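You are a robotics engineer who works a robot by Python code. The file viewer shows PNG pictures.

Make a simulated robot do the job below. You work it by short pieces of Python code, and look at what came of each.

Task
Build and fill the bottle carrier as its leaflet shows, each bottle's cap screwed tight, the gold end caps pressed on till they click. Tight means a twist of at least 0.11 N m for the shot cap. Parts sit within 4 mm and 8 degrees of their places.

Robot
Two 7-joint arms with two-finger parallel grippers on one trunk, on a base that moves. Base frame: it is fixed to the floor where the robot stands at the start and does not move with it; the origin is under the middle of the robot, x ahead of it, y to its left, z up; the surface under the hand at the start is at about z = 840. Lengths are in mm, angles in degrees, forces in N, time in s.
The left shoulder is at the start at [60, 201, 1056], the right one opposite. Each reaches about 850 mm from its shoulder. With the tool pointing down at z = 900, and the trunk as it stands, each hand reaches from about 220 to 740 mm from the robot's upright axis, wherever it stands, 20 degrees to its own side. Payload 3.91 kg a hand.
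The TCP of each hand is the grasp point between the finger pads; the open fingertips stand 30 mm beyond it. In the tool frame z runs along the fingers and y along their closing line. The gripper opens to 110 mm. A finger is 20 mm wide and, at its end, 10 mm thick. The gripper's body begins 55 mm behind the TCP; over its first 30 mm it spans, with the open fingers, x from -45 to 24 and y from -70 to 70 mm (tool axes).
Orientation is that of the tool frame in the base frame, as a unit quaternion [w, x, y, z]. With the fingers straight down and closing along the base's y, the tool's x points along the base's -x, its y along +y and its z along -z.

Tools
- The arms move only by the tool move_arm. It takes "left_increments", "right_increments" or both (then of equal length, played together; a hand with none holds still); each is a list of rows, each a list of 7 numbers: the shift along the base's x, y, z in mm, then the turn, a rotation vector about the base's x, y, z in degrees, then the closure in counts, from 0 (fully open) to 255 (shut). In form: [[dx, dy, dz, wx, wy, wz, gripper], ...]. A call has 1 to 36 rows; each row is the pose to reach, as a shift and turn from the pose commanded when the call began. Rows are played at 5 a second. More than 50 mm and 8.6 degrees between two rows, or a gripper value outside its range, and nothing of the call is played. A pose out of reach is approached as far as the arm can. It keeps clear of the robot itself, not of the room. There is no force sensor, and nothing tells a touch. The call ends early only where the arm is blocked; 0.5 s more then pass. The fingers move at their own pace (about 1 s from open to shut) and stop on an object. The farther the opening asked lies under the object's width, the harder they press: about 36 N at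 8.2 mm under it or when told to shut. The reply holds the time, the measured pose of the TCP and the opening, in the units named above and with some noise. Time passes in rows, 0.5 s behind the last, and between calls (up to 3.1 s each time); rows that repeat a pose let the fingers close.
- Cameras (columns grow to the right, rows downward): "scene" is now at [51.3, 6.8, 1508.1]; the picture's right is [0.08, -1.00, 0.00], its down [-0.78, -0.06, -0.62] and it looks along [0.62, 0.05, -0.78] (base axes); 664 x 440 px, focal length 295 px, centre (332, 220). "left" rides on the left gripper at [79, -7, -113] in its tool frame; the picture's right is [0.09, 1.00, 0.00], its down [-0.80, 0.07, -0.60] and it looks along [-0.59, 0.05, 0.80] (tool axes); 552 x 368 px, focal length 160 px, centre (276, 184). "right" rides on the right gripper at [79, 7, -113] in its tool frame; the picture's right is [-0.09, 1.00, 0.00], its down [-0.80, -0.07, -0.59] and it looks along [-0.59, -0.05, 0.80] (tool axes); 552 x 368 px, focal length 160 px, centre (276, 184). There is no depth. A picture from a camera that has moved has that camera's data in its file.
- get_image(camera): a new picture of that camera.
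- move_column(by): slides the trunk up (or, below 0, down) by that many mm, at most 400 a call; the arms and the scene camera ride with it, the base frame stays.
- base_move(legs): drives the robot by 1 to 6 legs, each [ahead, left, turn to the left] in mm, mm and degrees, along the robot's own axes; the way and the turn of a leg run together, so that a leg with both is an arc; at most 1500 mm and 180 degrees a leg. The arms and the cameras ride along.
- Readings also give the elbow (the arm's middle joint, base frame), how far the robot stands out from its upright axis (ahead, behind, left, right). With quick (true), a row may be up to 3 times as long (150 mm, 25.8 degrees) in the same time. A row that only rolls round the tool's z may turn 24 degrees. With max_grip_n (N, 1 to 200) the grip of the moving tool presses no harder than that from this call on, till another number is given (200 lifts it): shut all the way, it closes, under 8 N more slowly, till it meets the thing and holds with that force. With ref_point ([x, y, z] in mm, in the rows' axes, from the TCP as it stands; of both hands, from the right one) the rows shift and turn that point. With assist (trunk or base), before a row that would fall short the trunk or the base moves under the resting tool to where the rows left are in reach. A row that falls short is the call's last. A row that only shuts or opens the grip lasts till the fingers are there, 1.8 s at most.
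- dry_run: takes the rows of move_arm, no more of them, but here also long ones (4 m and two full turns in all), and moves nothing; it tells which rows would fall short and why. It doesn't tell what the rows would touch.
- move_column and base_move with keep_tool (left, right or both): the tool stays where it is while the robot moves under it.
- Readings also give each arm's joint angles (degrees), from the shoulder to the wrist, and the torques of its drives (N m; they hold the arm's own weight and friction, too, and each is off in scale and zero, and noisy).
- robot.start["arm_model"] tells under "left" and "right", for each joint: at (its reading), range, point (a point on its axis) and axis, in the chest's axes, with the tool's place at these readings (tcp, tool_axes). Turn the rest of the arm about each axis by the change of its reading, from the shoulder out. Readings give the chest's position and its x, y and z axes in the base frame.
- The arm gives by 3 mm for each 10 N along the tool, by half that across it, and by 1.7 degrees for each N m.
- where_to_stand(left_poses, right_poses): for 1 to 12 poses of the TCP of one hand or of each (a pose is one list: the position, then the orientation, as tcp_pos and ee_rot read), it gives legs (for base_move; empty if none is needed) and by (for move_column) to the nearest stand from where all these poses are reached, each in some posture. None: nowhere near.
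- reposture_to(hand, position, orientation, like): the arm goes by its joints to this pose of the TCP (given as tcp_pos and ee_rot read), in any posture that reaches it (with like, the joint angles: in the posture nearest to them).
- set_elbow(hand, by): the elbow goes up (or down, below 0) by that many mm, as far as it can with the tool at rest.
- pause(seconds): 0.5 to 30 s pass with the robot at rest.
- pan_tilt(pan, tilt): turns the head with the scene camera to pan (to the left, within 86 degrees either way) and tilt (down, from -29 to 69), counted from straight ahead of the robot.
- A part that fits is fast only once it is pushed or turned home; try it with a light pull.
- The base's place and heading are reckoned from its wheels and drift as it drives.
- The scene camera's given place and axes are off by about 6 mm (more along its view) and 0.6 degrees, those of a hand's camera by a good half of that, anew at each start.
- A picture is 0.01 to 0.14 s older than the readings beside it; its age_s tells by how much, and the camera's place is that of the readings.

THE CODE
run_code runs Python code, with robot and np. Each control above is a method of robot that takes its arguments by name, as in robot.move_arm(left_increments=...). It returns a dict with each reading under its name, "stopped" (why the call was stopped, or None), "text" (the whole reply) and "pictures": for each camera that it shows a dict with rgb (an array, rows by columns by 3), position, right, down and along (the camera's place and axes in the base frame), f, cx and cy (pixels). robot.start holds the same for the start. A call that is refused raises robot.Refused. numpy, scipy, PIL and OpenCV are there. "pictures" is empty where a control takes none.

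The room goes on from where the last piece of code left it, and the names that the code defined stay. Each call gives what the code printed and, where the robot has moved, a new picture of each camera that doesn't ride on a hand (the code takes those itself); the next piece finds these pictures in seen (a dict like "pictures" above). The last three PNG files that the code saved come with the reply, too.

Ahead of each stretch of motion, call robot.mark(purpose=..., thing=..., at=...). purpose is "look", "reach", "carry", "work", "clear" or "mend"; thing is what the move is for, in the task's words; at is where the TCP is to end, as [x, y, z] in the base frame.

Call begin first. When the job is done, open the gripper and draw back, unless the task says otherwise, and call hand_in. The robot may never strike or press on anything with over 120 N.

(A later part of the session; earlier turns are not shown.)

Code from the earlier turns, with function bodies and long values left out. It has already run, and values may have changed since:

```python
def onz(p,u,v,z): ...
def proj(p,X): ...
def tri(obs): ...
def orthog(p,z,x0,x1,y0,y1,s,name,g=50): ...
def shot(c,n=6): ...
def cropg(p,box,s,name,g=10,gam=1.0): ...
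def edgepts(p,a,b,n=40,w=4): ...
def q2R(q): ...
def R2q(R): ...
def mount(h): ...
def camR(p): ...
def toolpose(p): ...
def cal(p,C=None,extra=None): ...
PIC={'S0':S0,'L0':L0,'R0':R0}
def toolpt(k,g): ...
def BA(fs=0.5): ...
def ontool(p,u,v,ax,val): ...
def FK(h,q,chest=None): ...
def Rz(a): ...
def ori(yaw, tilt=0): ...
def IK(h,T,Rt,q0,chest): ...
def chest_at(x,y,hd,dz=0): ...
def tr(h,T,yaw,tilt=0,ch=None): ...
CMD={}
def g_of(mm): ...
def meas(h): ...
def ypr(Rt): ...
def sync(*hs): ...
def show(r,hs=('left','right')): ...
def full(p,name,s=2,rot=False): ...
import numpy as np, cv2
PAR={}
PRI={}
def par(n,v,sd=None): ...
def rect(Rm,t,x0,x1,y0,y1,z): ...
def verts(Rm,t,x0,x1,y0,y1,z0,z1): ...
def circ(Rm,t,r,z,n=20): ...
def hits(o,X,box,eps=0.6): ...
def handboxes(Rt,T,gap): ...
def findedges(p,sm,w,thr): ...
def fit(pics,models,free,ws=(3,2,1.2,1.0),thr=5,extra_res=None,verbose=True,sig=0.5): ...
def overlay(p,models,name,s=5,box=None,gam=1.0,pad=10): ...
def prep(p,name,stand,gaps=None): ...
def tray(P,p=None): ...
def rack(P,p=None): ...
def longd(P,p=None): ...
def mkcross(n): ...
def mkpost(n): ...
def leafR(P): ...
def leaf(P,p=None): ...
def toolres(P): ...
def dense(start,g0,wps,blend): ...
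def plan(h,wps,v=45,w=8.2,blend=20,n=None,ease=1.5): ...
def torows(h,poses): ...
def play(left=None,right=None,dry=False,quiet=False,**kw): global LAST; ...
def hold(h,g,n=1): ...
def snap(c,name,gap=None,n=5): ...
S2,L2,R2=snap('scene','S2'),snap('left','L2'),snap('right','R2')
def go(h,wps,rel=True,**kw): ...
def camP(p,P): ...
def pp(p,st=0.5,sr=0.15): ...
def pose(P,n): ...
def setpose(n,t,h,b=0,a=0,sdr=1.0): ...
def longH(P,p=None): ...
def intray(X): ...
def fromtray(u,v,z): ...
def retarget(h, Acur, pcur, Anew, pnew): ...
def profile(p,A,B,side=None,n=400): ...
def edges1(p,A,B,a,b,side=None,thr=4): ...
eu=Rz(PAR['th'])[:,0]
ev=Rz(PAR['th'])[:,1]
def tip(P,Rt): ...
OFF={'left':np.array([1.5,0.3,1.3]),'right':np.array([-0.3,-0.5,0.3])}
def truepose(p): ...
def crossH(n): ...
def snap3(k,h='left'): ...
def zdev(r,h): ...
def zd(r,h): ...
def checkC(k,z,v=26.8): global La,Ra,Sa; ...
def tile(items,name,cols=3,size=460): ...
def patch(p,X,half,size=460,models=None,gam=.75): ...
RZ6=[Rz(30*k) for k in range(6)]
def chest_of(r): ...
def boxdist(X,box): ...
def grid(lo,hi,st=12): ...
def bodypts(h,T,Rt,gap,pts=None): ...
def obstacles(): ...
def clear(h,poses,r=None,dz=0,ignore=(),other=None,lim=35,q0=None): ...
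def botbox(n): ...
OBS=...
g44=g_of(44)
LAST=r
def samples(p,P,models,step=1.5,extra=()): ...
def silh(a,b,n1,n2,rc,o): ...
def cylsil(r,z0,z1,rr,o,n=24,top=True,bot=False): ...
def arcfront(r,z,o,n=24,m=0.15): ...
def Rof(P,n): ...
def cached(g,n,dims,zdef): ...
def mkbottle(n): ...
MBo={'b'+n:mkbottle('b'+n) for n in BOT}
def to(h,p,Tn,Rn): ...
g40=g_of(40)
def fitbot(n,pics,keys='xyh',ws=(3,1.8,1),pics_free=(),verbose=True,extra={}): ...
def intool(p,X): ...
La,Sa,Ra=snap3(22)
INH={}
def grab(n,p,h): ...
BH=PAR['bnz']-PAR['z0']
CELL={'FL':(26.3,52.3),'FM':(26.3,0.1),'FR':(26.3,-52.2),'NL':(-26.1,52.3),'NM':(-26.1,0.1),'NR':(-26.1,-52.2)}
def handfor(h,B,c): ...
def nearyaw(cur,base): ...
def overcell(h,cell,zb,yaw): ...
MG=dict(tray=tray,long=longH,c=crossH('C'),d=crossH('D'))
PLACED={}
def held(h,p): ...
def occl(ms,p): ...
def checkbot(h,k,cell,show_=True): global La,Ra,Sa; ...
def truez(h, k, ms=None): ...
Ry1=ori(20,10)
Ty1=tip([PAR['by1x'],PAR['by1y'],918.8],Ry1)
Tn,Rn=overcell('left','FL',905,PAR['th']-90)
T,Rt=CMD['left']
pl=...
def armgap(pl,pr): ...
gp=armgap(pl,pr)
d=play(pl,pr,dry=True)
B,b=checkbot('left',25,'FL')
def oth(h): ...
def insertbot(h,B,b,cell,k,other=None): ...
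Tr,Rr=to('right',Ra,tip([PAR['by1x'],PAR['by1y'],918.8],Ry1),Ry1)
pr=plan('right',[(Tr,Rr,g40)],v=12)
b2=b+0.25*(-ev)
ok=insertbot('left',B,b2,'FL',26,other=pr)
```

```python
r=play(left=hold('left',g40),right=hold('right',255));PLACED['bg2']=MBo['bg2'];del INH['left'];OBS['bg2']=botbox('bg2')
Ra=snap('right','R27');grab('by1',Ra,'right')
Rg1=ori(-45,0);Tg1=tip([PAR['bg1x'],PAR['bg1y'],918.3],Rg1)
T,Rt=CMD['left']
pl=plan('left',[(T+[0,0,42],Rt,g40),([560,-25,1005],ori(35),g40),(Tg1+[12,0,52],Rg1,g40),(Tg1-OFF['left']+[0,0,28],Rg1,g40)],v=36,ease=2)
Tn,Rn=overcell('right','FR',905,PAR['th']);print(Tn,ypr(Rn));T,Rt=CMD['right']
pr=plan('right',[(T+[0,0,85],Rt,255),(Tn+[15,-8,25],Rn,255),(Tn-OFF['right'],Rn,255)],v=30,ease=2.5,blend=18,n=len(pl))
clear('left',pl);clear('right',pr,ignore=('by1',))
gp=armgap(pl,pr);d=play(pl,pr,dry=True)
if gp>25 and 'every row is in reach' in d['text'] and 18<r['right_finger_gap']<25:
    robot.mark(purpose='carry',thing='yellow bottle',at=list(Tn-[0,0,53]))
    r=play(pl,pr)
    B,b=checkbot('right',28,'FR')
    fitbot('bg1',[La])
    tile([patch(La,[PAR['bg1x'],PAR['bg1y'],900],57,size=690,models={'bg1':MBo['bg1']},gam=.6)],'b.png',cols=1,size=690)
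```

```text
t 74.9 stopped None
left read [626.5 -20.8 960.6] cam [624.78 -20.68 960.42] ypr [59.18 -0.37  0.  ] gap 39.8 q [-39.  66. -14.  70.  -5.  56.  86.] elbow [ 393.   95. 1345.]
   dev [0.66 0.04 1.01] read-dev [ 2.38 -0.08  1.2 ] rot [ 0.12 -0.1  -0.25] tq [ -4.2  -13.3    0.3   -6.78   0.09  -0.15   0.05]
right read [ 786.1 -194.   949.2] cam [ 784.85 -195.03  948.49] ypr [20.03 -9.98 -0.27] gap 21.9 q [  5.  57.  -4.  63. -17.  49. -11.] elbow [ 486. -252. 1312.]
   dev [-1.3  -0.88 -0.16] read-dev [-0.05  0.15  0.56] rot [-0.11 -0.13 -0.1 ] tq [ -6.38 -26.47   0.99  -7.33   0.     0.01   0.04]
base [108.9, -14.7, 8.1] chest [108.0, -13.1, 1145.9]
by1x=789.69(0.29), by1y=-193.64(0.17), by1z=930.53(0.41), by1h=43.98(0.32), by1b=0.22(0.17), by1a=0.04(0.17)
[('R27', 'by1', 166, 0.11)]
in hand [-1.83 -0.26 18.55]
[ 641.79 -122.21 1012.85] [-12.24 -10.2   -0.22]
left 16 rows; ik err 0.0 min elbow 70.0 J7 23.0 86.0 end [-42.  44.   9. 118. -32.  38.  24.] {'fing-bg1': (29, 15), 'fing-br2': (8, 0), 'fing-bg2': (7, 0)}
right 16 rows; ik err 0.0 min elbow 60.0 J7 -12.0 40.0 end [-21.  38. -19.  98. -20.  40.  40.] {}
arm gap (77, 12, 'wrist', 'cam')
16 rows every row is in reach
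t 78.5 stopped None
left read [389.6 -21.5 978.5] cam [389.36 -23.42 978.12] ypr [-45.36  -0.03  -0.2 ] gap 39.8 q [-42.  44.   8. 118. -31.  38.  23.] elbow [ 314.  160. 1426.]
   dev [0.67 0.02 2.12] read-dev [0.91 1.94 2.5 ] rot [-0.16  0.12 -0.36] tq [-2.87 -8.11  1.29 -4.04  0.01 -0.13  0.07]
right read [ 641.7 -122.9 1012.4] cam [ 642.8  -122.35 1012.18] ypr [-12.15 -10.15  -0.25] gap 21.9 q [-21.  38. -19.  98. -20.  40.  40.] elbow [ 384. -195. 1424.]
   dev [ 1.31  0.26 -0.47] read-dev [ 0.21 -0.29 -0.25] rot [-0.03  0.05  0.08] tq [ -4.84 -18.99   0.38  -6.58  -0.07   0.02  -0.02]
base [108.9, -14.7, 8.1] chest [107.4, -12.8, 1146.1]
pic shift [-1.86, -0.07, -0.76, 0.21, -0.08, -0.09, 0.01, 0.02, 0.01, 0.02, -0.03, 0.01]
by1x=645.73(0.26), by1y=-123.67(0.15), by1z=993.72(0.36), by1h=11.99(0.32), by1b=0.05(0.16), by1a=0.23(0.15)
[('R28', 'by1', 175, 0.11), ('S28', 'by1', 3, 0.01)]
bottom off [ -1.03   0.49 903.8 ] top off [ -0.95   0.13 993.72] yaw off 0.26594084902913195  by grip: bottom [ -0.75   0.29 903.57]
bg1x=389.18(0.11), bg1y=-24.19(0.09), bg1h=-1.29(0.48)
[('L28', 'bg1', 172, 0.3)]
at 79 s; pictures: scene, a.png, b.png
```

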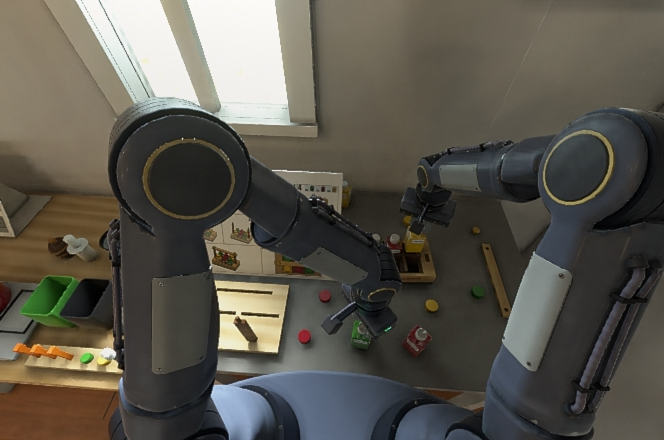

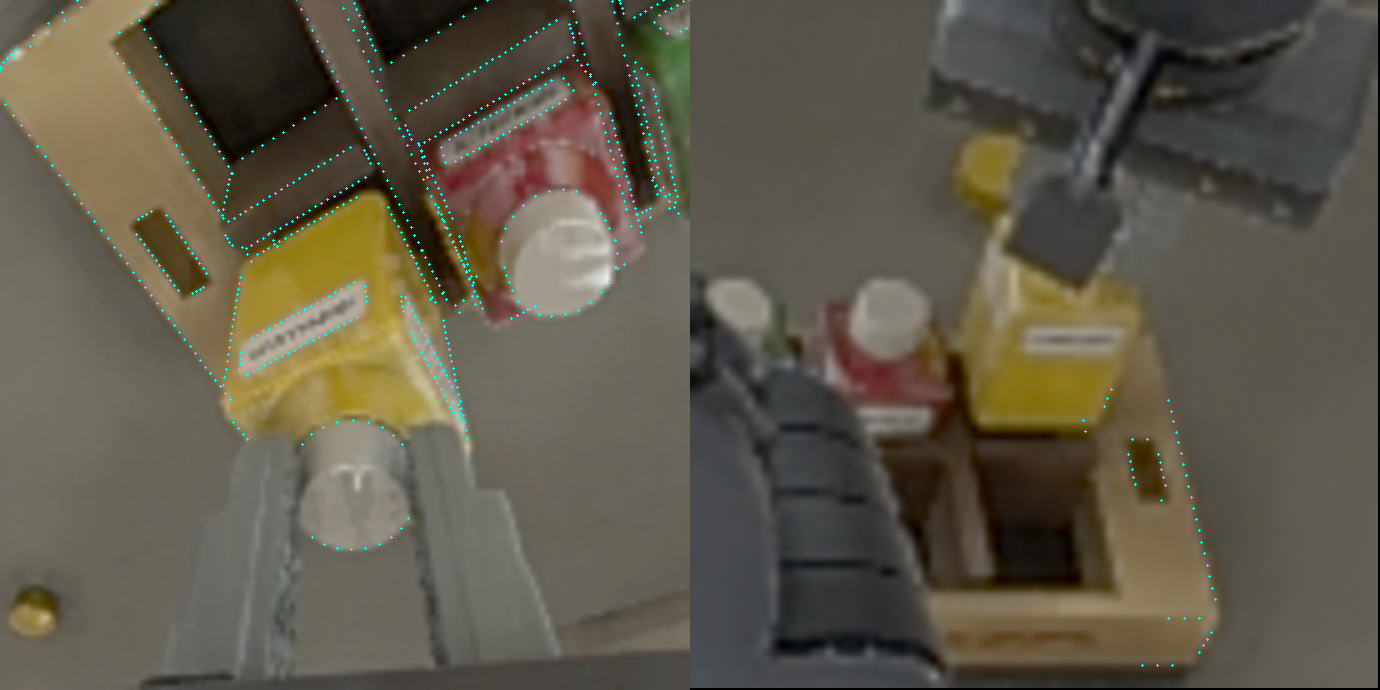

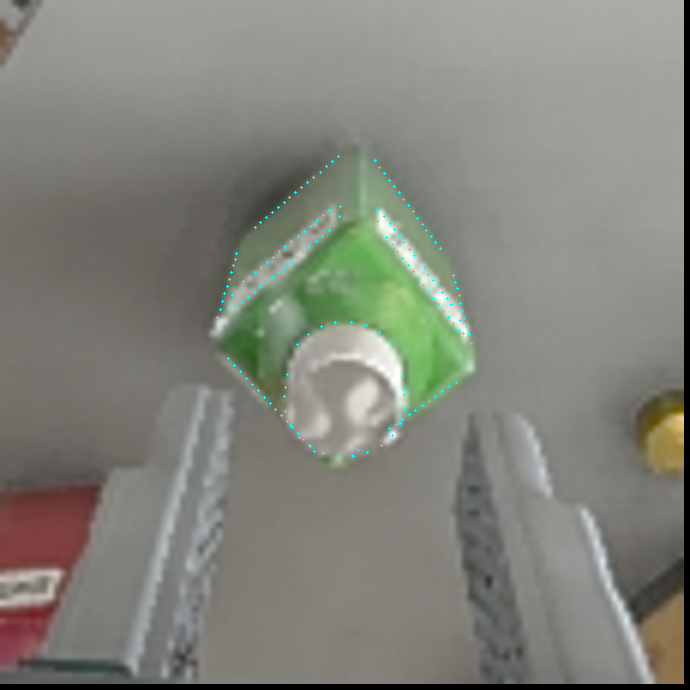

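```python
Tl,Rl=to('left',La,tip([PAR['bg1x'],PAR['bg1y'],918.0],Rg1),Rg1)
pl=plan('left',[(Tl,Rl,g40)],v=12)
ok=insertbot('right',B,b+0.1*eu,'FR',29,other=pl);print(ok)
fitbot('bg1',[La]);print(intool(La,[PAR['bg1x'],PAR['bg1y'],918.3]))
```

```text
contact at rim 1.4198674976526036
t 81.2 stopped None
right read [ 641.2 -121.2  963.3] cam [ 641.53 -122.62  961.73] ypr [-12.61 -10.23  -0.4 ] gap 21.9 q [-20.  44. -20.  99. -20.  33.  41.] elbow [ 410. -183. 1402.]
   dev [-0.79 -0.15  1.09] read-dev [-1.12  1.27  2.66] rot [ 0.03  0.11 -0.14] tq [ -4.98 -16.65  -0.32  -5.09  -0.08   0.19   0.14]
base [108.9, -14.6, 8.1] chest [107.2, -12.7, 1146.2]
contact at floor 2.2389006302020107
pic shift [-0.98, -0.35, -0.02, 0.21, -0.31, -0.09, 0.02, 0.01, -0.01, 0.02, -0.02, 0.01]
by1x=645.26(0.29), by1y=-124.25(0.20), by1z=944.17(0.38), by1h=11.11(0.38), by1b=-0.22(0.32), by1a=0.03(0.27)
[('R29', 'by1', 120, 0.19)]
bottom off [ -1.18  -0.29 854.26] top off [ -1.53  -0.34 944.17] yaw off -0.615764350593416  by grip: bottom [ -0.83  -0.61 853.88]
True
bg1x=389.80(0.09), bg1y=-22.20(0.08), bg1h=-1.24(0.42)
[('L29', 'bg1', 168, 0.21)]
[ 0.83  0.03 29.62]
at 81 s; pictures: scene, a.png
```

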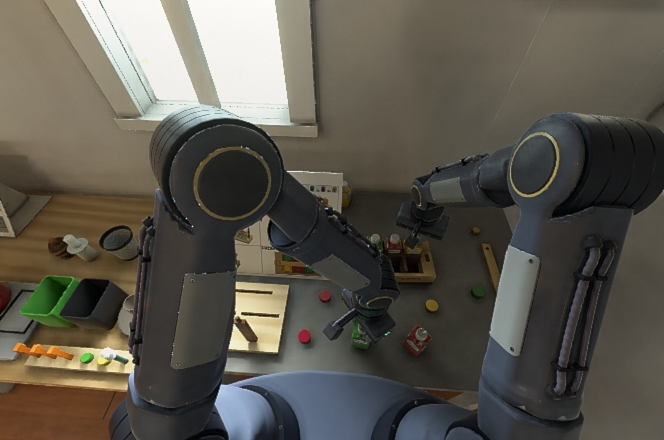

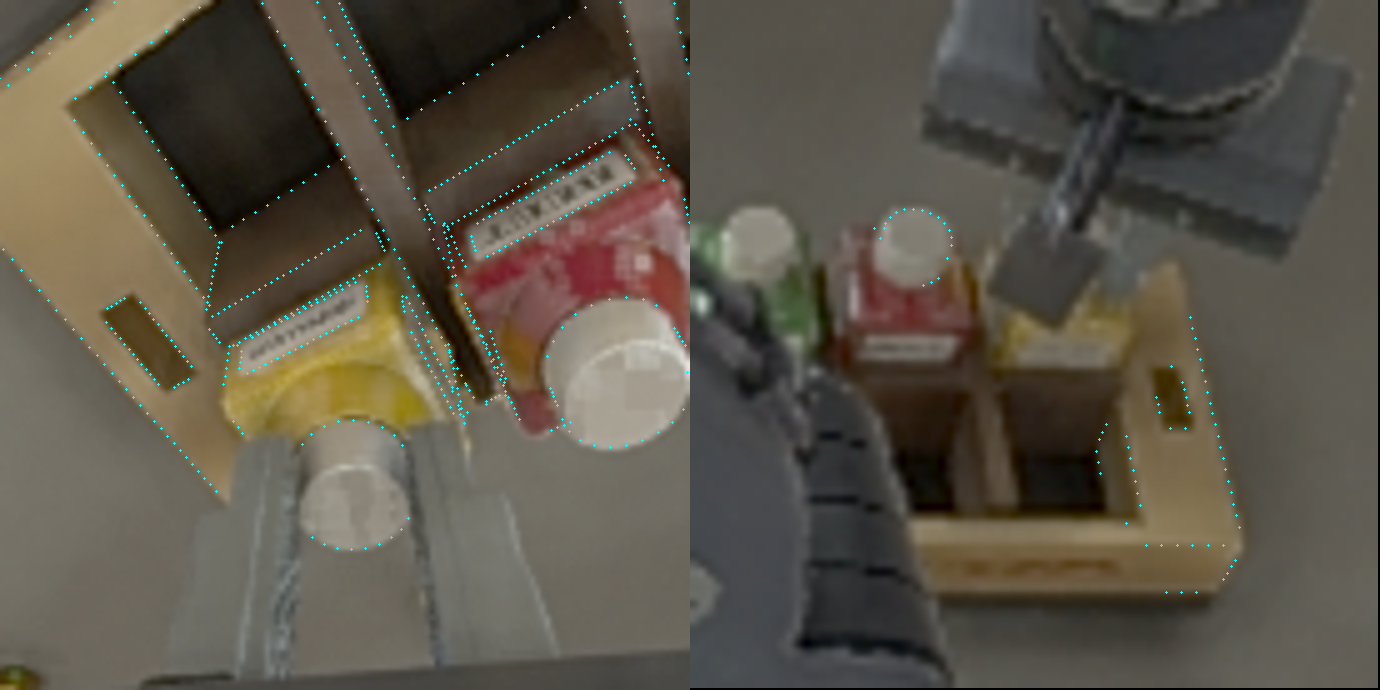

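```python
r=play(left=hold('left',255),right=hold('right',g40),quiet=True);print(r['left_finger_gap']);PLACED['by1']=MBo['by1'];del INH['right'];OBS['by1']=botbox('by1')
La=snap('left','L30');grab('bg1',La,'left')
Ry2=ori(48,20);Ty2=tip([PAR['by2x'],PAR['by2y'],919.0],Ry2);T,Rt=CMD['right']
pr=plan('right',[(T+[0,0,42],Rt,g44),([765,-30,1005],ori(25,17),g44),(Ty2+[-8,-12,50],Ry2,g44),(Ty2+[0,0,30],Ry2,g44)],v=36,ease=2)
clear('right',pr+[(Ty2,Ry2,g44)]);gp=armgap(hold('left',255),pr+[(Ty2,Ry2,g44)]);d=play(right=pr,dry=True)
if gp>20 and 'every row is in reach' in d['text']:
    robot.mark(purpose='reach',thing='yellow bottle',at=list(Ty2))
    r=play(right=pr)
    La,Sa,Ra=snap3(31);full(Ra,'b.png')
    fitbot('by2',[Ra],ws=(6,4,2,1))
    tile([patch(Ra,[PAR['by2x'],PAR['by2y'],900],57,size=690,models={'by2':MBo['by2']},gam=.6)],'a.png',cols=1,size=690)
```

```text
22.2
bg1x=388.79(0.25), bg1y=-23.49(0.21), bg1z=930.03(0.50), bg1h=-0.17(0.41), bg1b=0.35(0.19), bg1a=0.06(0.19)
[('L30', 'bg1', 151, 0.24)]
in hand [ 0.22 -0.09 16.89]
right 13 rows; ik err 0.0 min elbow 39.0 J7 -18.0 41.0 end [-12.  77.   7.  40. -22.  52. -18.] {'body-wall': (26, 12), 'fing-by1': (6, 0), 'fing-br2': (6, 0), 'fing-by2': (0, 12)}
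arm gap (35, 12, 'wrist', 'upper')
12 rows every row is in reach
t 85.3 stopped None
right read [803.4  89.2 978.3] cam [803.03  89.88 978.3 ] ypr [ 48.04 -20.04   0.05] gap 43.8 q [-12.  74.   8.  40. -22.  55. -18.] elbow [ 502. -124. 1256.]
   dev [0.03 1.22 1.11] read-dev [0.4  0.54 1.11] rot [0.06 0.01 0.06] tq [ -6.68 -28.49   1.29  -8.23   0.07  -0.04  -0.04]
base [108.9, -14.7, 8.1] chest [107.8, -12.3, 1146.1]
by2x=811.05(0.21), by2y=95.37(0.20), by2h=-27.22(0.71)
[('R31', 'by2', 89, 0.28)]
at 85 s; pictures: scene, b.png, a.png
```

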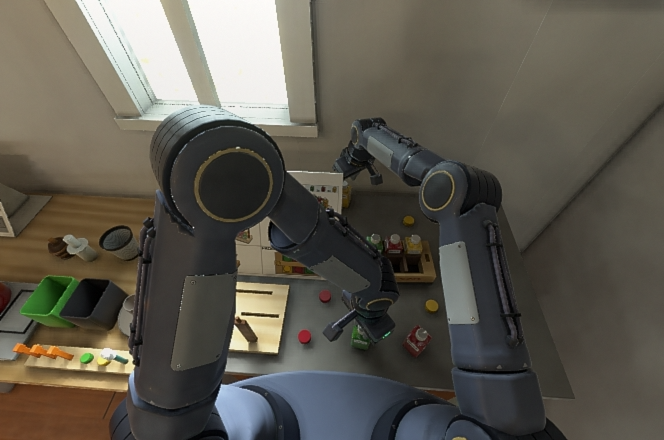

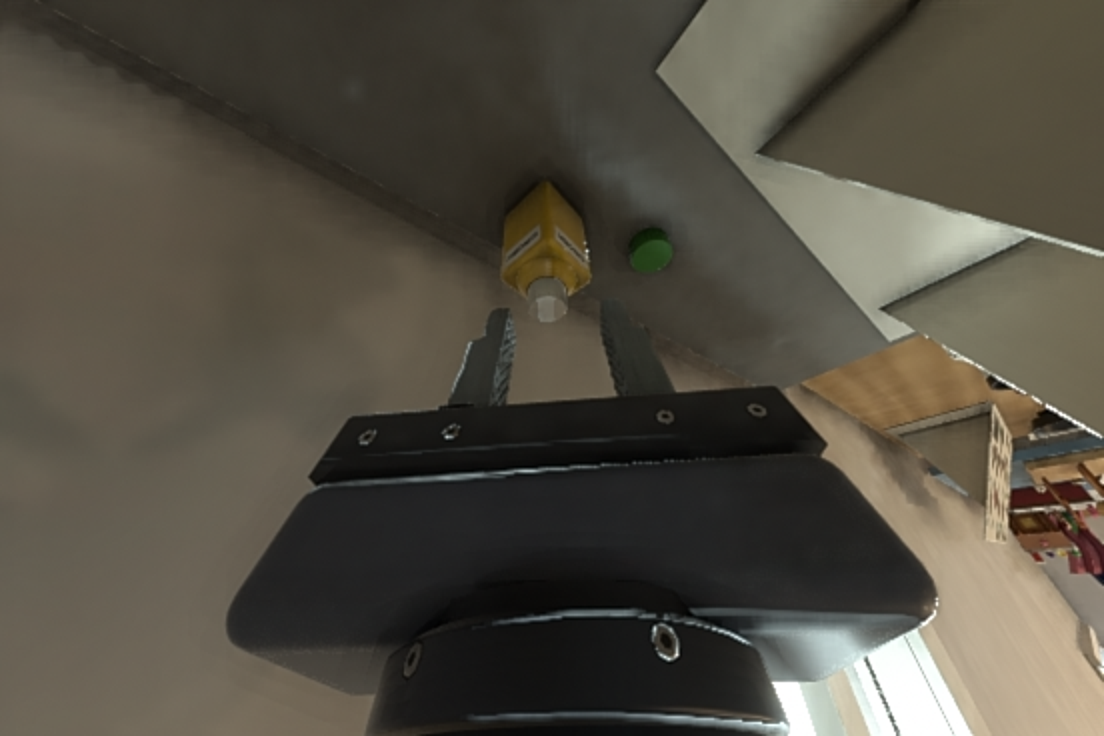

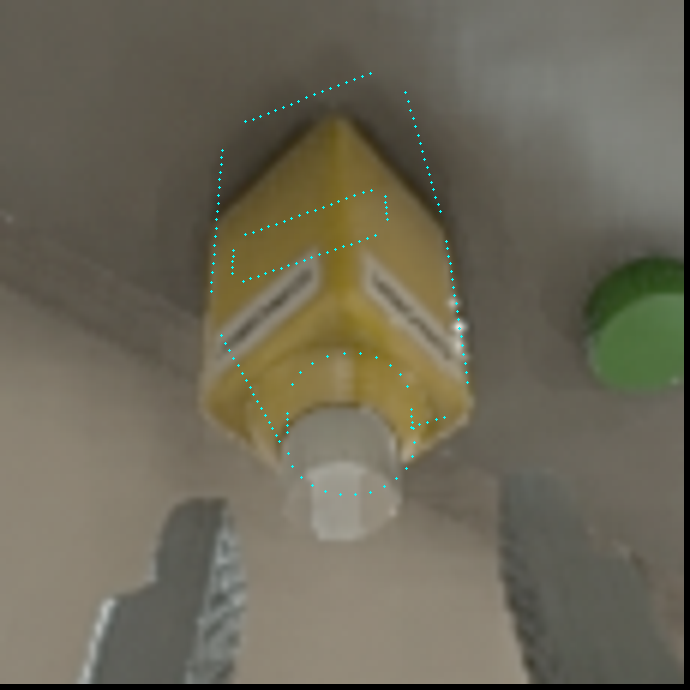

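```python
qr=camP(Ra,PAR);X=onz(qr,273.3,154,930);print(X)
par('by2x',X[0]);par('by2y',X[1]);par('by2h',2)
fitbot('by2',[Ra],ws=(4,2,1))
tile([patch(Ra,[PAR['by2x'],PAR['by2y'],900],57,size=690,models={'by2':MBo['by2']},gam=.6)],'a.png',cols=1,size=690)
print('green cap',tri([(qr,326,126.5),(camP(PIC['L20'],PAR),261.5,72.5)]))
OBS['by2']=botbox('by2');Ty2=tip([PAR['by2x'],PAR['by2y'],918.8],Ry2);clear('right',[(Ty2,Ry2,g44)])
```

```text
[821.3 101.5 930. ]
by2x=821.12(0.08), by2y=102.03(0.08), by2h=-4.56(0.37)
[('R31', 'by2', 191, 0.18)]
green cap (array([781.22, 178.93, 850.39]), [[0.0, -0.0], [-0.0, -0.0]])
right 1 rows; ik err 0.0 min elbow 33.0 J7 -20.0 -20.0 end [-12.  80.   8.  33. -22.  55. -20.] {'body-wall': (14, 0), 'fing-wall': (32, 0), 'fing-by2': (0, 0)}
at 85 s; pictures: a.png
```

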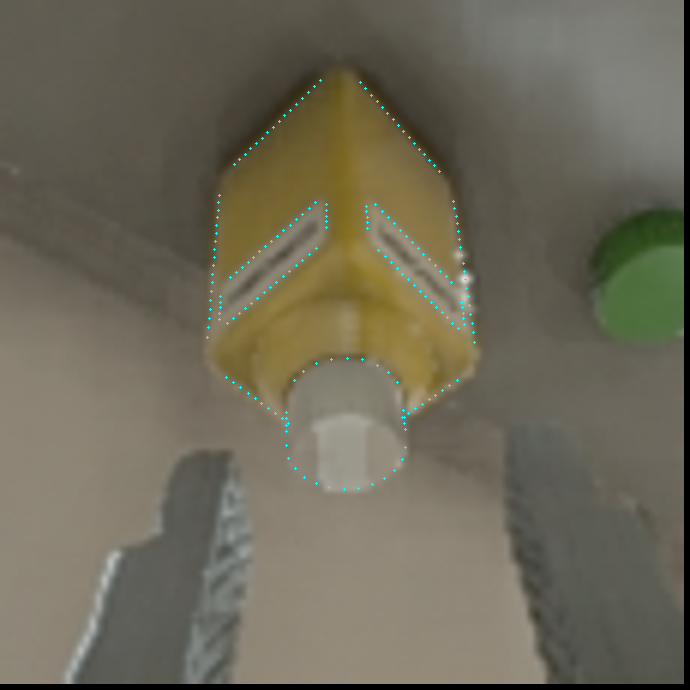

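```python
Ry2=ori(48,22);Tr,Rr=to('right',Ra,tip([PAR['by2x'],PAR['by2y'],918.8],Ry2),Ry2)
r=go('right',[(Tr+[-1,-1,16],Rr,g40),(Tr,Rr,g40)],rel=False,v=14,blend=8,quiet=True)
Ra=snap('right','R32');fitbot('by2',[Ra]);e=intool(Ra,[PAR['by2x'],PAR['by2y'],918.8]);print(e)
if np.abs(e-[0,0,30]).max()<3:
    r=play(right=hold('right',255),quiet=True);print(r['right_finger_gap'])
    Ra=snap('right','R33');grab('by2',Ra,'right')
    Tn,Rn=overcell('right','NL',905,PAR['th']);print(Tn,ypr(Rn));T,Rt=CMD['right']
    pr=plan('right',[(T+[-3,-3,50],Rt,255),([770,-20,1066],ori(54,22),255),(Tn+[60,-15,56],Rn,255),(Tn+[0,0,52],Rn,255),(Tn-OFF['right'],Rn,255)],v=36,ease=2.5,blend=16)
    clear('right',pr,ignore=('by2',));gp=armgap(hold('left',255),pr);d=play(right=pr,dry=True)
    if gp>20 and 'every row is in reach' in d['text'] and 18<r['right_finger_gap']<25:
        robot.mark(purpose='carry',thing='yellow bottle',at=list(Tn-[0,0,53]))
        r=play(right=pr);B,b=checkbot('right',34,'NL')
```

```text
by2x=820.97(0.07), by2y=102.76(0.08), by2h=-4.58(0.32)
[('R32', 'by2', 222, 0.24)]
[-0.78  0.07 30.08]
22.1
by2x=820.88(0.28), by2y=103.73(0.29), by2z=930.35(0.39), by2h=-4.08(0.32), by2b=0.07(0.17), by2a=-0.44(0.18)
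[('R33', 'by2', 185, 0.11)]
in hand [-4.94 -0.09 20.07]
[ 568.77  -42.88 1011.61] [ 63.85 -22.33   0.25]
right 15 rows; ik err 0.0 min elbow 37.0 J7 -35.0 -19.0 end [  1.  31.  13. 114. -23.  26. -29.] {'body-wall': (17, 0)}
arm gap (33, 0, 'wrist', 'upper')
15 rows every row is in reach
t 91.0 stopped None
right read [ 568.4  -44.1 1013.4] cam [ 570.16  -42.96 1014.12] ypr [ 63.73 -22.4    0.3 ] gap 22.1 q [  2.  31.  14. 114. -24.  26. -28.] elbow [ 380. -287. 1416.]
   dev [1.69 0.32 2.71] read-dev [-0.07 -0.82  1.99] rot [ 0.08  0.02 -0.1 ] tq [ -3.59 -17.38   2.23  -5.27   0.05  -0.24  -0.03]
base [108.9, -14.7, 8.1] chest [107.3, -12.9, 1146.2]
pic shift [-1.55, -1.8, -2.68, -0.22, 0.12, 0.29, 0.01, 0.01, -0.01, 0.0, -0.01, 0.03]
by2x=573.87(0.20), by2y=-33.99(0.30), by2z=994.94(0.35), by2h=11.70(0.33), by2b=0.21(0.17), by2a=-0.15(0.16)
[('R34', 'by2', 191, 0.14)]
bottom off [ -1.03  -2.2  905.03] top off [ -0.69  -1.96 994.94] yaw off -0.026426730247848695  by grip: bottom [ -0.87  -1.99 904.79]
at 91 s; pictures: scene, a.png
```

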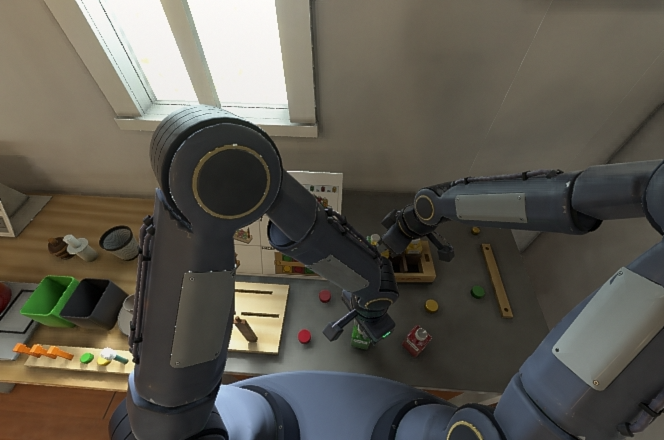

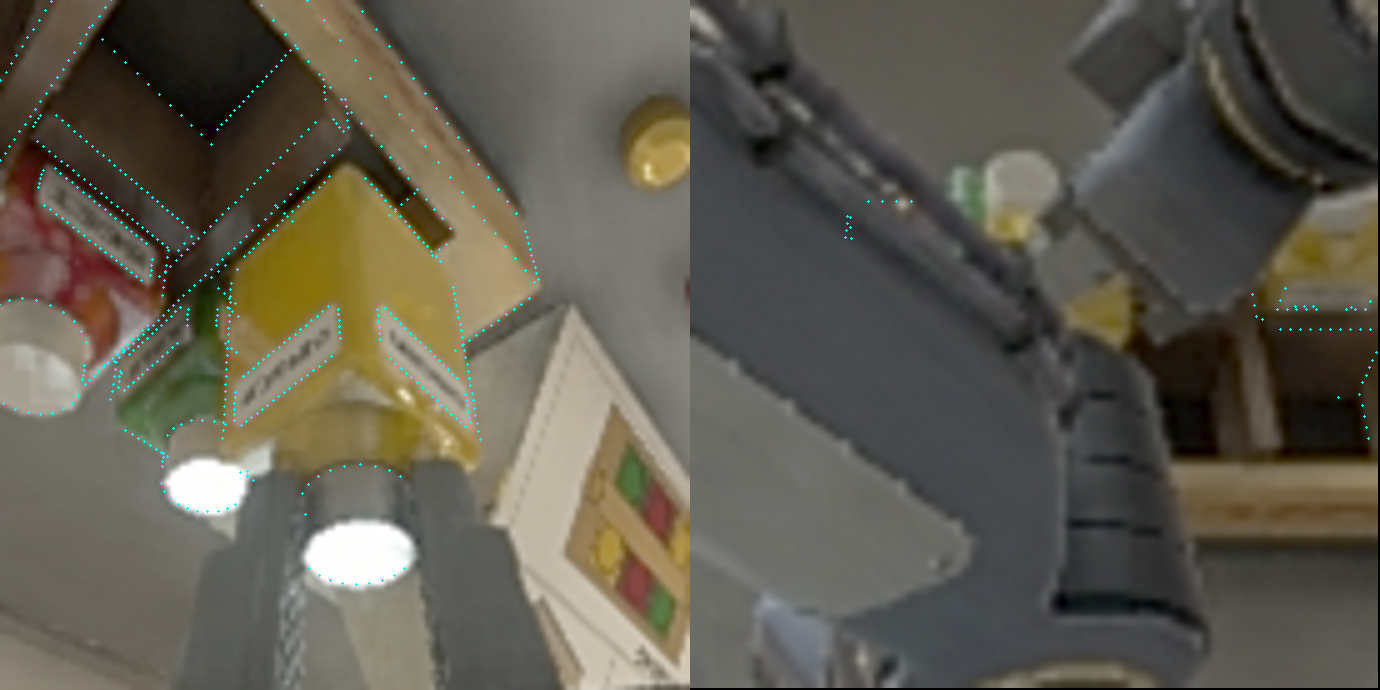

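```python
T,Rt=retarget('right',B,b,Rz(PAR['th']),fromtray(*CELL['NL'],900))
r=go('right',[(T,Rt,255)],rel=False,v=6,quiet=True)
B,b=checkbot('right',35,'NL',False)
overlay(Ra,dict(MG,**PLACED,by2=MBo['by2']),'a.png',box=(90,0,380,220),gam=.65)
```

```text
pic shift [-0.87, -0.88, -2.63, -0.03, 0.04, -0.09, 0.01, -0.0, -0.02, 0.01, -0.01, 0.01]
by2x=572.71(0.20), by2y=-30.11(0.30), by2z=988.27(0.33), by2h=11.19(0.32), by2b=-0.31(0.16), by2a=0.14(0.16)
[('R35', 'by2', 188, 0.15)]
bottom off [ -0.55   2.29 898.35] top off [ -1.04   2.08 988.27] yaw off -0.5330702271430408  by grip: bottom [ -0.27   2.44 897.94]
at 92 s; pictures: scene, a.png
```

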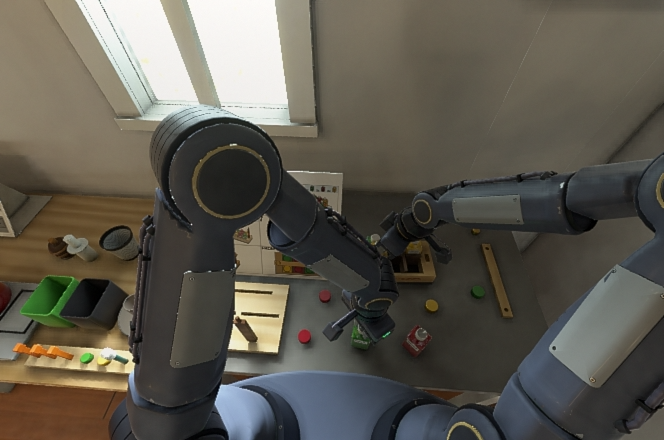

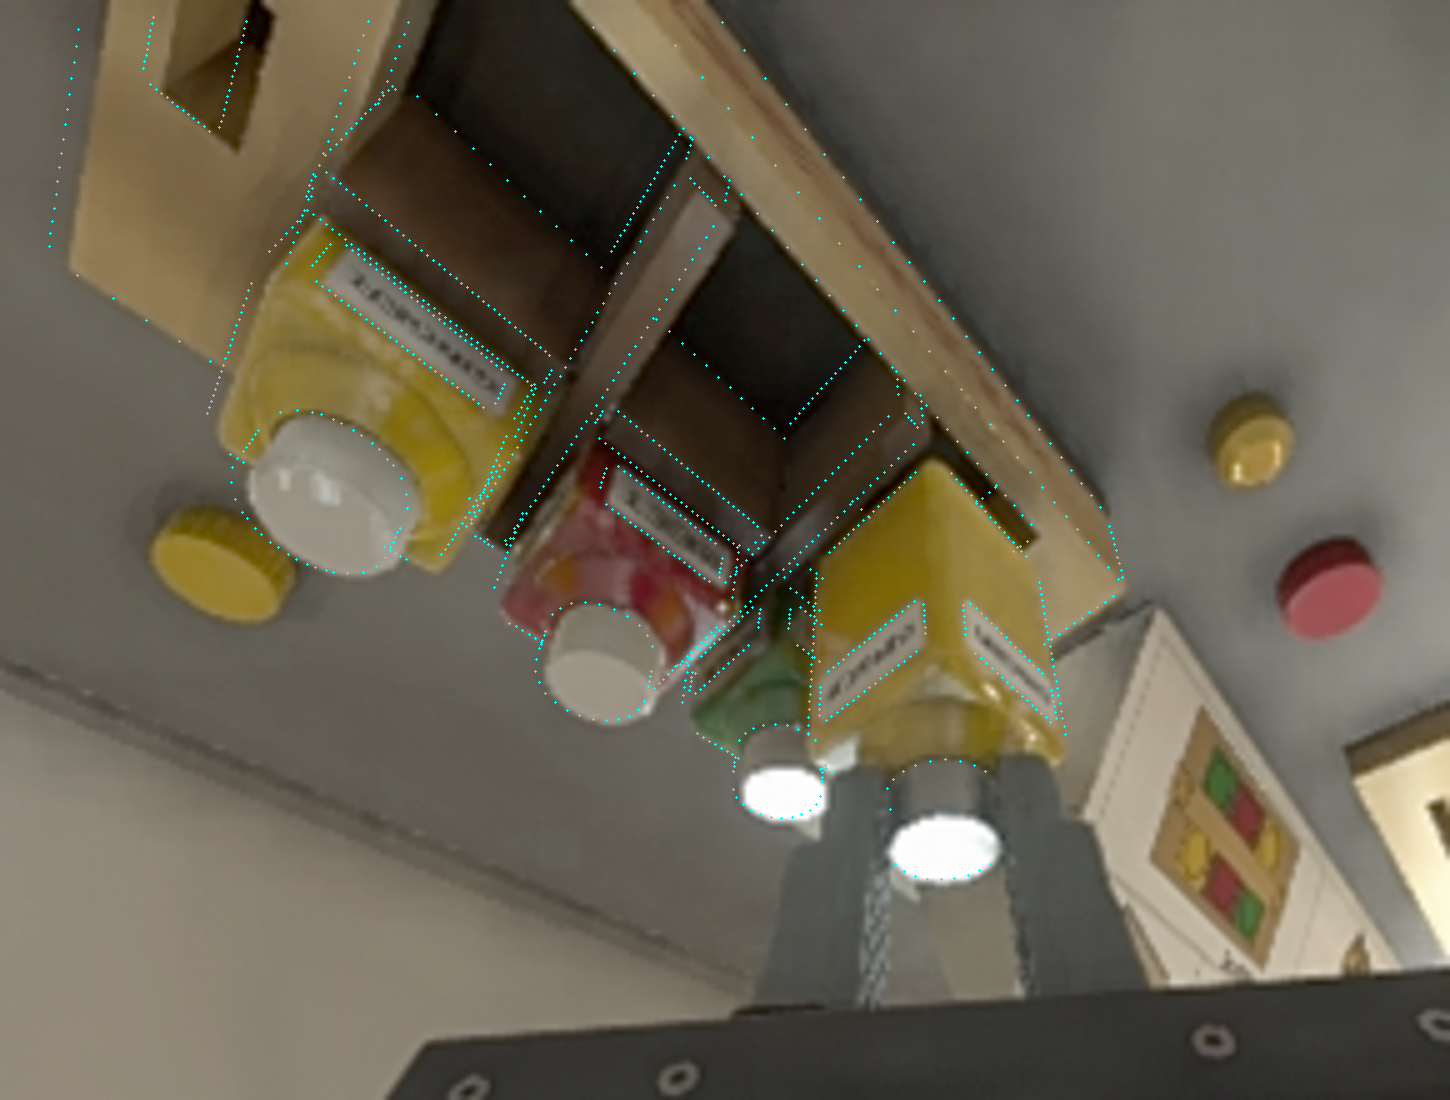

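```python
ms=dict(MG,**PLACED)
for k in (34,35):
    p=PIC[f'R{k}'];fr=pp(p,1.5,.3)
    for x in fr: PAR[x]=0
    held('right',p);p['occ0']=p['occ'];p['occ']=p['occ0']+occl({'b':MBo['by2']},p);p['skip']=()
    fit([p],ms,fr,ws=(7,5,3,1.5,1),thr=6);p['occ']=p['occ0']
    held('right',p);fitbot('by2',[p],'xyzhba',ws=(2.5,1.5,1));B,c=pose(PAR,'by2');b=c-B[:,2]*BH;print(k,intray(b)-[*CELL['NL'],0])
overlay(Ra,dict(MG,**PLACED,by2=MBo['by2']),'a.png',box=(90,0,380,220),gam=.65)
```

```text
R34_0=-1.99(0.24), R34_1=-2.68(0.20), R34_2=-2.07(0.15), R34_3=-0.09(0.08), R34_4=0.03(0.11), R34_5=-0.14(0.05)
[('R34', 'tray', 216, 0.19), ('R34', 'long', 120, 0.35), ('R34', 'c', 80, 0.27), ('R34', 'd', 130, 0.44), ('R34', 'br2', 111, 0.19), ('R34', 'bg2', 73, 0.37), ('R34', 'by1', 159, 0.22)]
by2x=573.54(0.20), by2y=-34.86(0.30), by2z=995.59(0.34), by2h=11.27(0.33), by2b=0.09(0.17), by2a=-0.05(0.16)
[('R34', 'by2', 191, 0.13)]
34 [ -1.32  -2.82 905.67]
R35_0=-0.61(0.22), R35_1=-2.74(0.19), R35_2=-1.99(0.14), R35_3=-0.29(0.07), R35_4=0.05(0.11), R35_5=-0.13(0.05)
[('R35', 'tray', 208, 0.22), ('R35', 'long', 129, 0.38), ('R35', 'c', 78, 0.26), ('R35', 'd', 132, 0.48), ('R35', 'br2', 116, 0.18), ('R35', 'bg2', 82, 0.38), ('R35', 'by1', 170, 0.22)]
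by2x=572.96(0.20), by2y=-32.02(0.30), by2z=988.79(0.33), by2h=11.19(0.32), by2b=-0.27(0.16), by2a=-0.14(0.16)
[('R35', 'by2', 189, 0.14)]
35 [ -0.76  -0.07 898.88]
at 92 s; pictures: a.png
```

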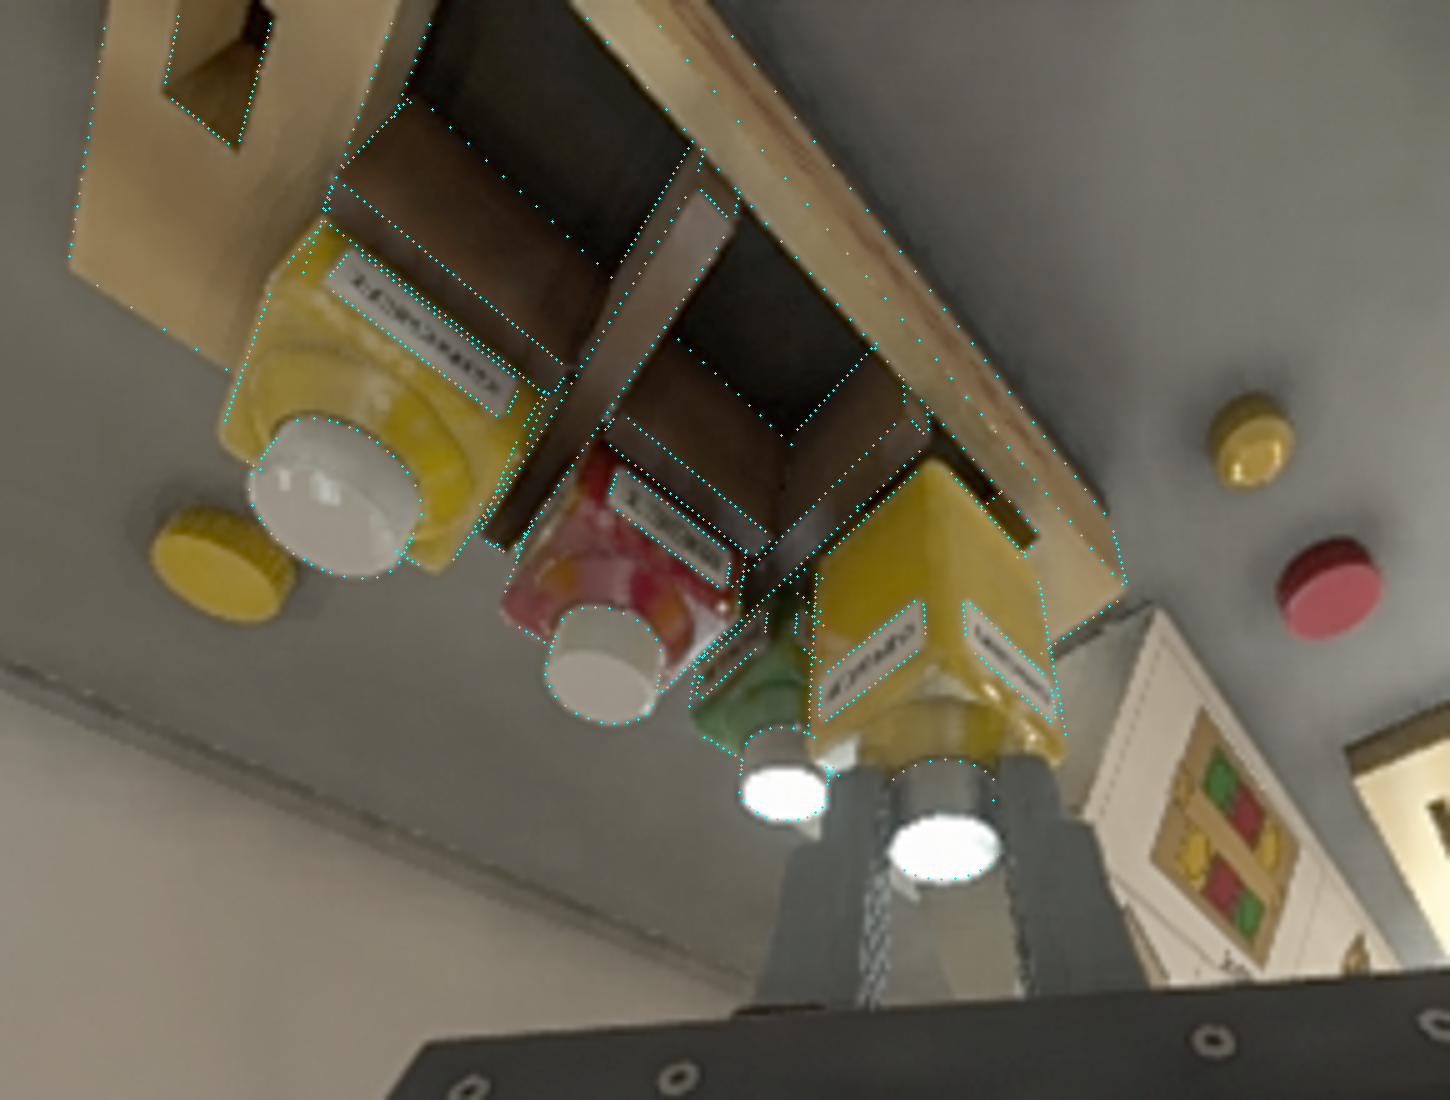

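```python
def regtray(p,hide=None,ws=(7,5,3,1.5,1),ms=None,verbose=False):
    fr=pp(p,1.5,.25);o=p['occ'];p['skip']=()
    if hide: p['occ']=o+occl(hide,p)
    fit([p],ms or dict(MG,**PLACED),fr,ws=ws,thr=6,verbose=verbose);p['occ']=o
    print(p['name'],'pic shift',[round(PAR[x],2) for x in fr])
def checkbot(h,k,cell,show_=True):
    global La,Sa,Ra
    La,Sa,Ra=snap3(k);p=La if h=='left' else Ra;n=held(h,p)
    regtray(p,{n:MBo[n]});held(h,p);B0,c0=pose(PAR,n)
    ms=dict(MG,**PLACED);ms[n]=MBo[n];p['skip']=tuple(MG)+tuple(PLACED)
    fit([p],ms,[n+k for k in 'xyzhba'],ws=(2.5,1.5,1),thr=4);p['skip']=()
    B,c=pose(PAR,n);b=c-B[:,2]*BH;o=np.array([*CELL[cell],0])
    print('bottom off',intray(b)-o,'top off',intray(c)-o,'yaw off',PAR[n+'h']-nearyaw(PAR[n+'h'],PAR['th']),' by grip: bottom',intray(c0-B0[:,2]*BH)-o)
    if show_: overlay(p,ms,'a.png',box=(140,0,420,220),s=4,gam=.65)
    return B,b
b[2]=max(b[2],899.6)
ok=insertbot('right',B,b,'NL',36);print(ok)
```

```text
contact at rim -0.13865394531205766
t 94.2 stopped None
right read [569.5 -42.7 961.6] cam [569.34 -41.16 962.21] ypr [ 64.16 -22.61   0.57] gap 22.1 q [  2.  38.  10. 114. -28.  18. -27.] elbow [ 411. -269. 1393.]
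   dev [-0.72  0.1   3.67] read-dev [-0.56 -1.44  3.06] rot [ 0.1   0.04 -0.13] tq [ -4.2  -15.28   1.59  -4.15  -0.02  -0.25   0.12]
base [108.9, -14.7, 8.1] chest [107.2, -13.0, 1146.3]
contact at floor 2.741635137706794
R36 pic shift [-0.72, -2.07, -2.76, -0.23, 0.17, -0.06]
by2x=573.63(0.22), by2y=-32.38(0.33), by2z=943.09(0.35), by2h=12.22(0.36), by2b=0.06(0.29), by2a=0.32(0.31)
[('R36', 'by2', 133, 0.18)]
bottom off [ -0.69   0.17 853.17] top off [ -0.59  -0.33 943.09] yaw off 0.49895325879455044  by grip: bottom [ -0.8    0.12 852.85]
True
at 94 s; pictures: scene, a.png
```

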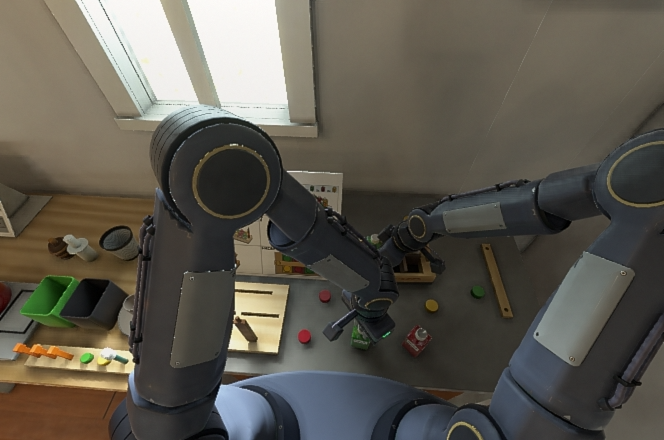

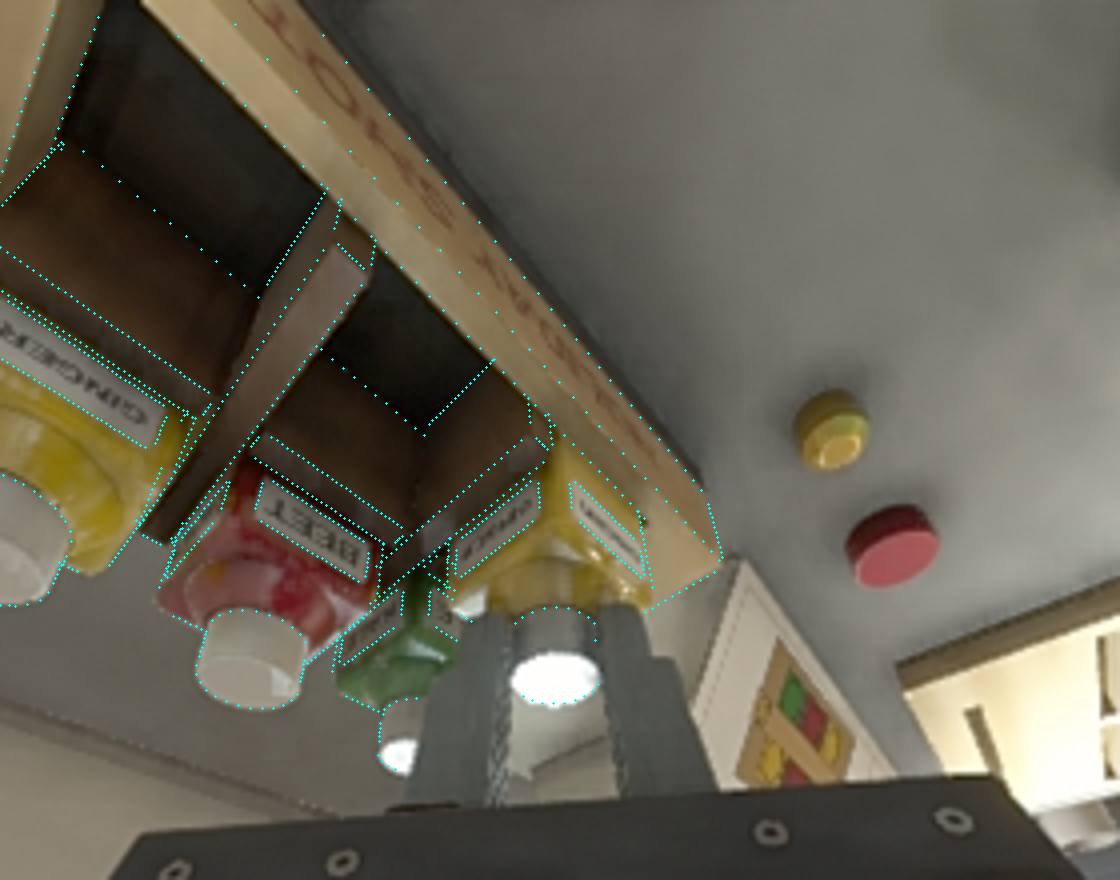

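```python
for k,v in dict(kr=15,kz=853.5,kh=13,krr=0.8).items(): par(k,v)
def _mkcap(n):
    def f(P,p=None):
        A=Rof(P,n);t=np.array([P[n+'x'],P[n+'y'],P.get(n+'z',P['kz'])]);o=A.T@(np.array(p['position'])-t);r=P['kr'];h=P['kh']
        s=cylsil(r,-h,0,P['krr'],o)+arcfront(r,-h,o)+arcfront(r-P['krr']*.3,-P['krr']*.3,o,m=0.2)
        return np.array(s)@A.T+t,[(A@B,t,(-r*.93,-r*.27,-h),(r*.93,r*.27,-.5)) for B in RZ6]
    return f
def mkcap(n): return cached(_mkcap(n),n,['kr','kh','krr'],'kz')
qs=camP(S2,PAR);MK={}
for n,uv in dict(kr1=(302,324),kr2=(324,279.3),ky1=(441.7,289.5),kg1=(492,275),ky2=(415,200.5)).items():
    X=onz(qs,*uv,853.5);par(n+'x',X[0]);par(n+'y',X[1]);MK[n]=mkcap(n);print(n,X)
par('kg2x',781.2);par('kg2y',178.9);MK['kg2']=mkcap('kg2')
VIS={'S2':'kr1 kr2 ky1 kg1 ky2','R2':'kr2 ky1 kg1 kg2','R1':'kr1 kr2 ky1 kg1','L0':'kr1 kr2 ky1 kg1','L5':'ky1 ky2','L7':'ky2','L20':'kg2','R31':'kg2','R35':'kr2 ky2','R36':'kr2'}
for k,v in VIS.items(): PIC[k]['skip']=tuple(n for n in MK if n not in v.split())
fit([PIC[k] for k in VIS],MK,[n+k for n in MK for k in 'xy']+['kr','kz','kh'],ws=(3,1.8,1),thr=4)
tile([patch(PIC[k],[PAR[n+'x'],PAR[n+'y'],848],h,size=340,models={n:MK[n]},gam=.7) for k,n,h in (('R2','kg1',17),('R2','ky1',17),('L5','ky1',17),('L7','ky2',17),('R31','kg2',17),('R36','kr2',17),('R35','ky2',21),('L20','kg2',21))],'a.png',cols=4,size=340)
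for k in VIS: PIC[k]['skip']=()
```

```text
kr1 [363.28 108.57 853.5 ]
kr2 [477.24  85.89 853.5 ]
ky1 [ 509.6  -189.77  853.5 ]
kg1 [ 573.84 -309.54  853.5 ]
ky2 [ 779.91 -117.48  853.5 ]
kr1x=365.19(0.16), kr1y=109.74(0.17), kr2x=477.69(0.10), kr2y=84.24(0.16), ky1x=508.72(0.13), ky1y=-191.18(0.14), kg1x=574.71(0.20), kg1y=-312.82(0.21), ky2x=780.33(0.19), ky2y=-118.53(0.13), kg2x=781.51(0.19), kg2y=179.54(0.18), kr=15.51(0.05), kz=852.97(0.13), kh=14.94(0.19)
[('S2', 'kr1', 30, 0.32), ('S2', 'kr2', 33, 0.26), ('S2', 'ky1', 35, 0.11), ('S2', 'kg1', 36, 0.1), ('S2', 'ky2', 35, 0.1), ('R2', 'kr2', 57, 0.16), ('R2', 'ky1', 32, 0.24), ('R2', 'kg1', 17, 0.39), ('R2', 'kg2', 39, 0.42), ('R1', 'kr1', 35, 0.19), ('R1', 'kr2', 33, 0.18), ('R1', 'ky1', 28, 0.15), ('R1', 'kg1', 36, 0.19), ('L0', 'kr1', 29, 0.19), ('L0', 'kr2', 32, 0.25), ('L0', 'ky1', 38, 0.33), ('L0', 'kg1', 40, 0.2), ('L5', 'ky1', 38, 0.1), ('L5', 'ky2', 37, 0.12), ('L7', 'ky2', 31, 0.19), ('L20', 'kg2', 29, 0.33), ('R31', 'kg2', 38, 0.45), ('R35', 'kr2', 36, 0.52), ('R35', 'ky2', 40, 0.29), ('R36', 'kr2', 40, 0.41)]
at 94 s; pictures: a.png
```

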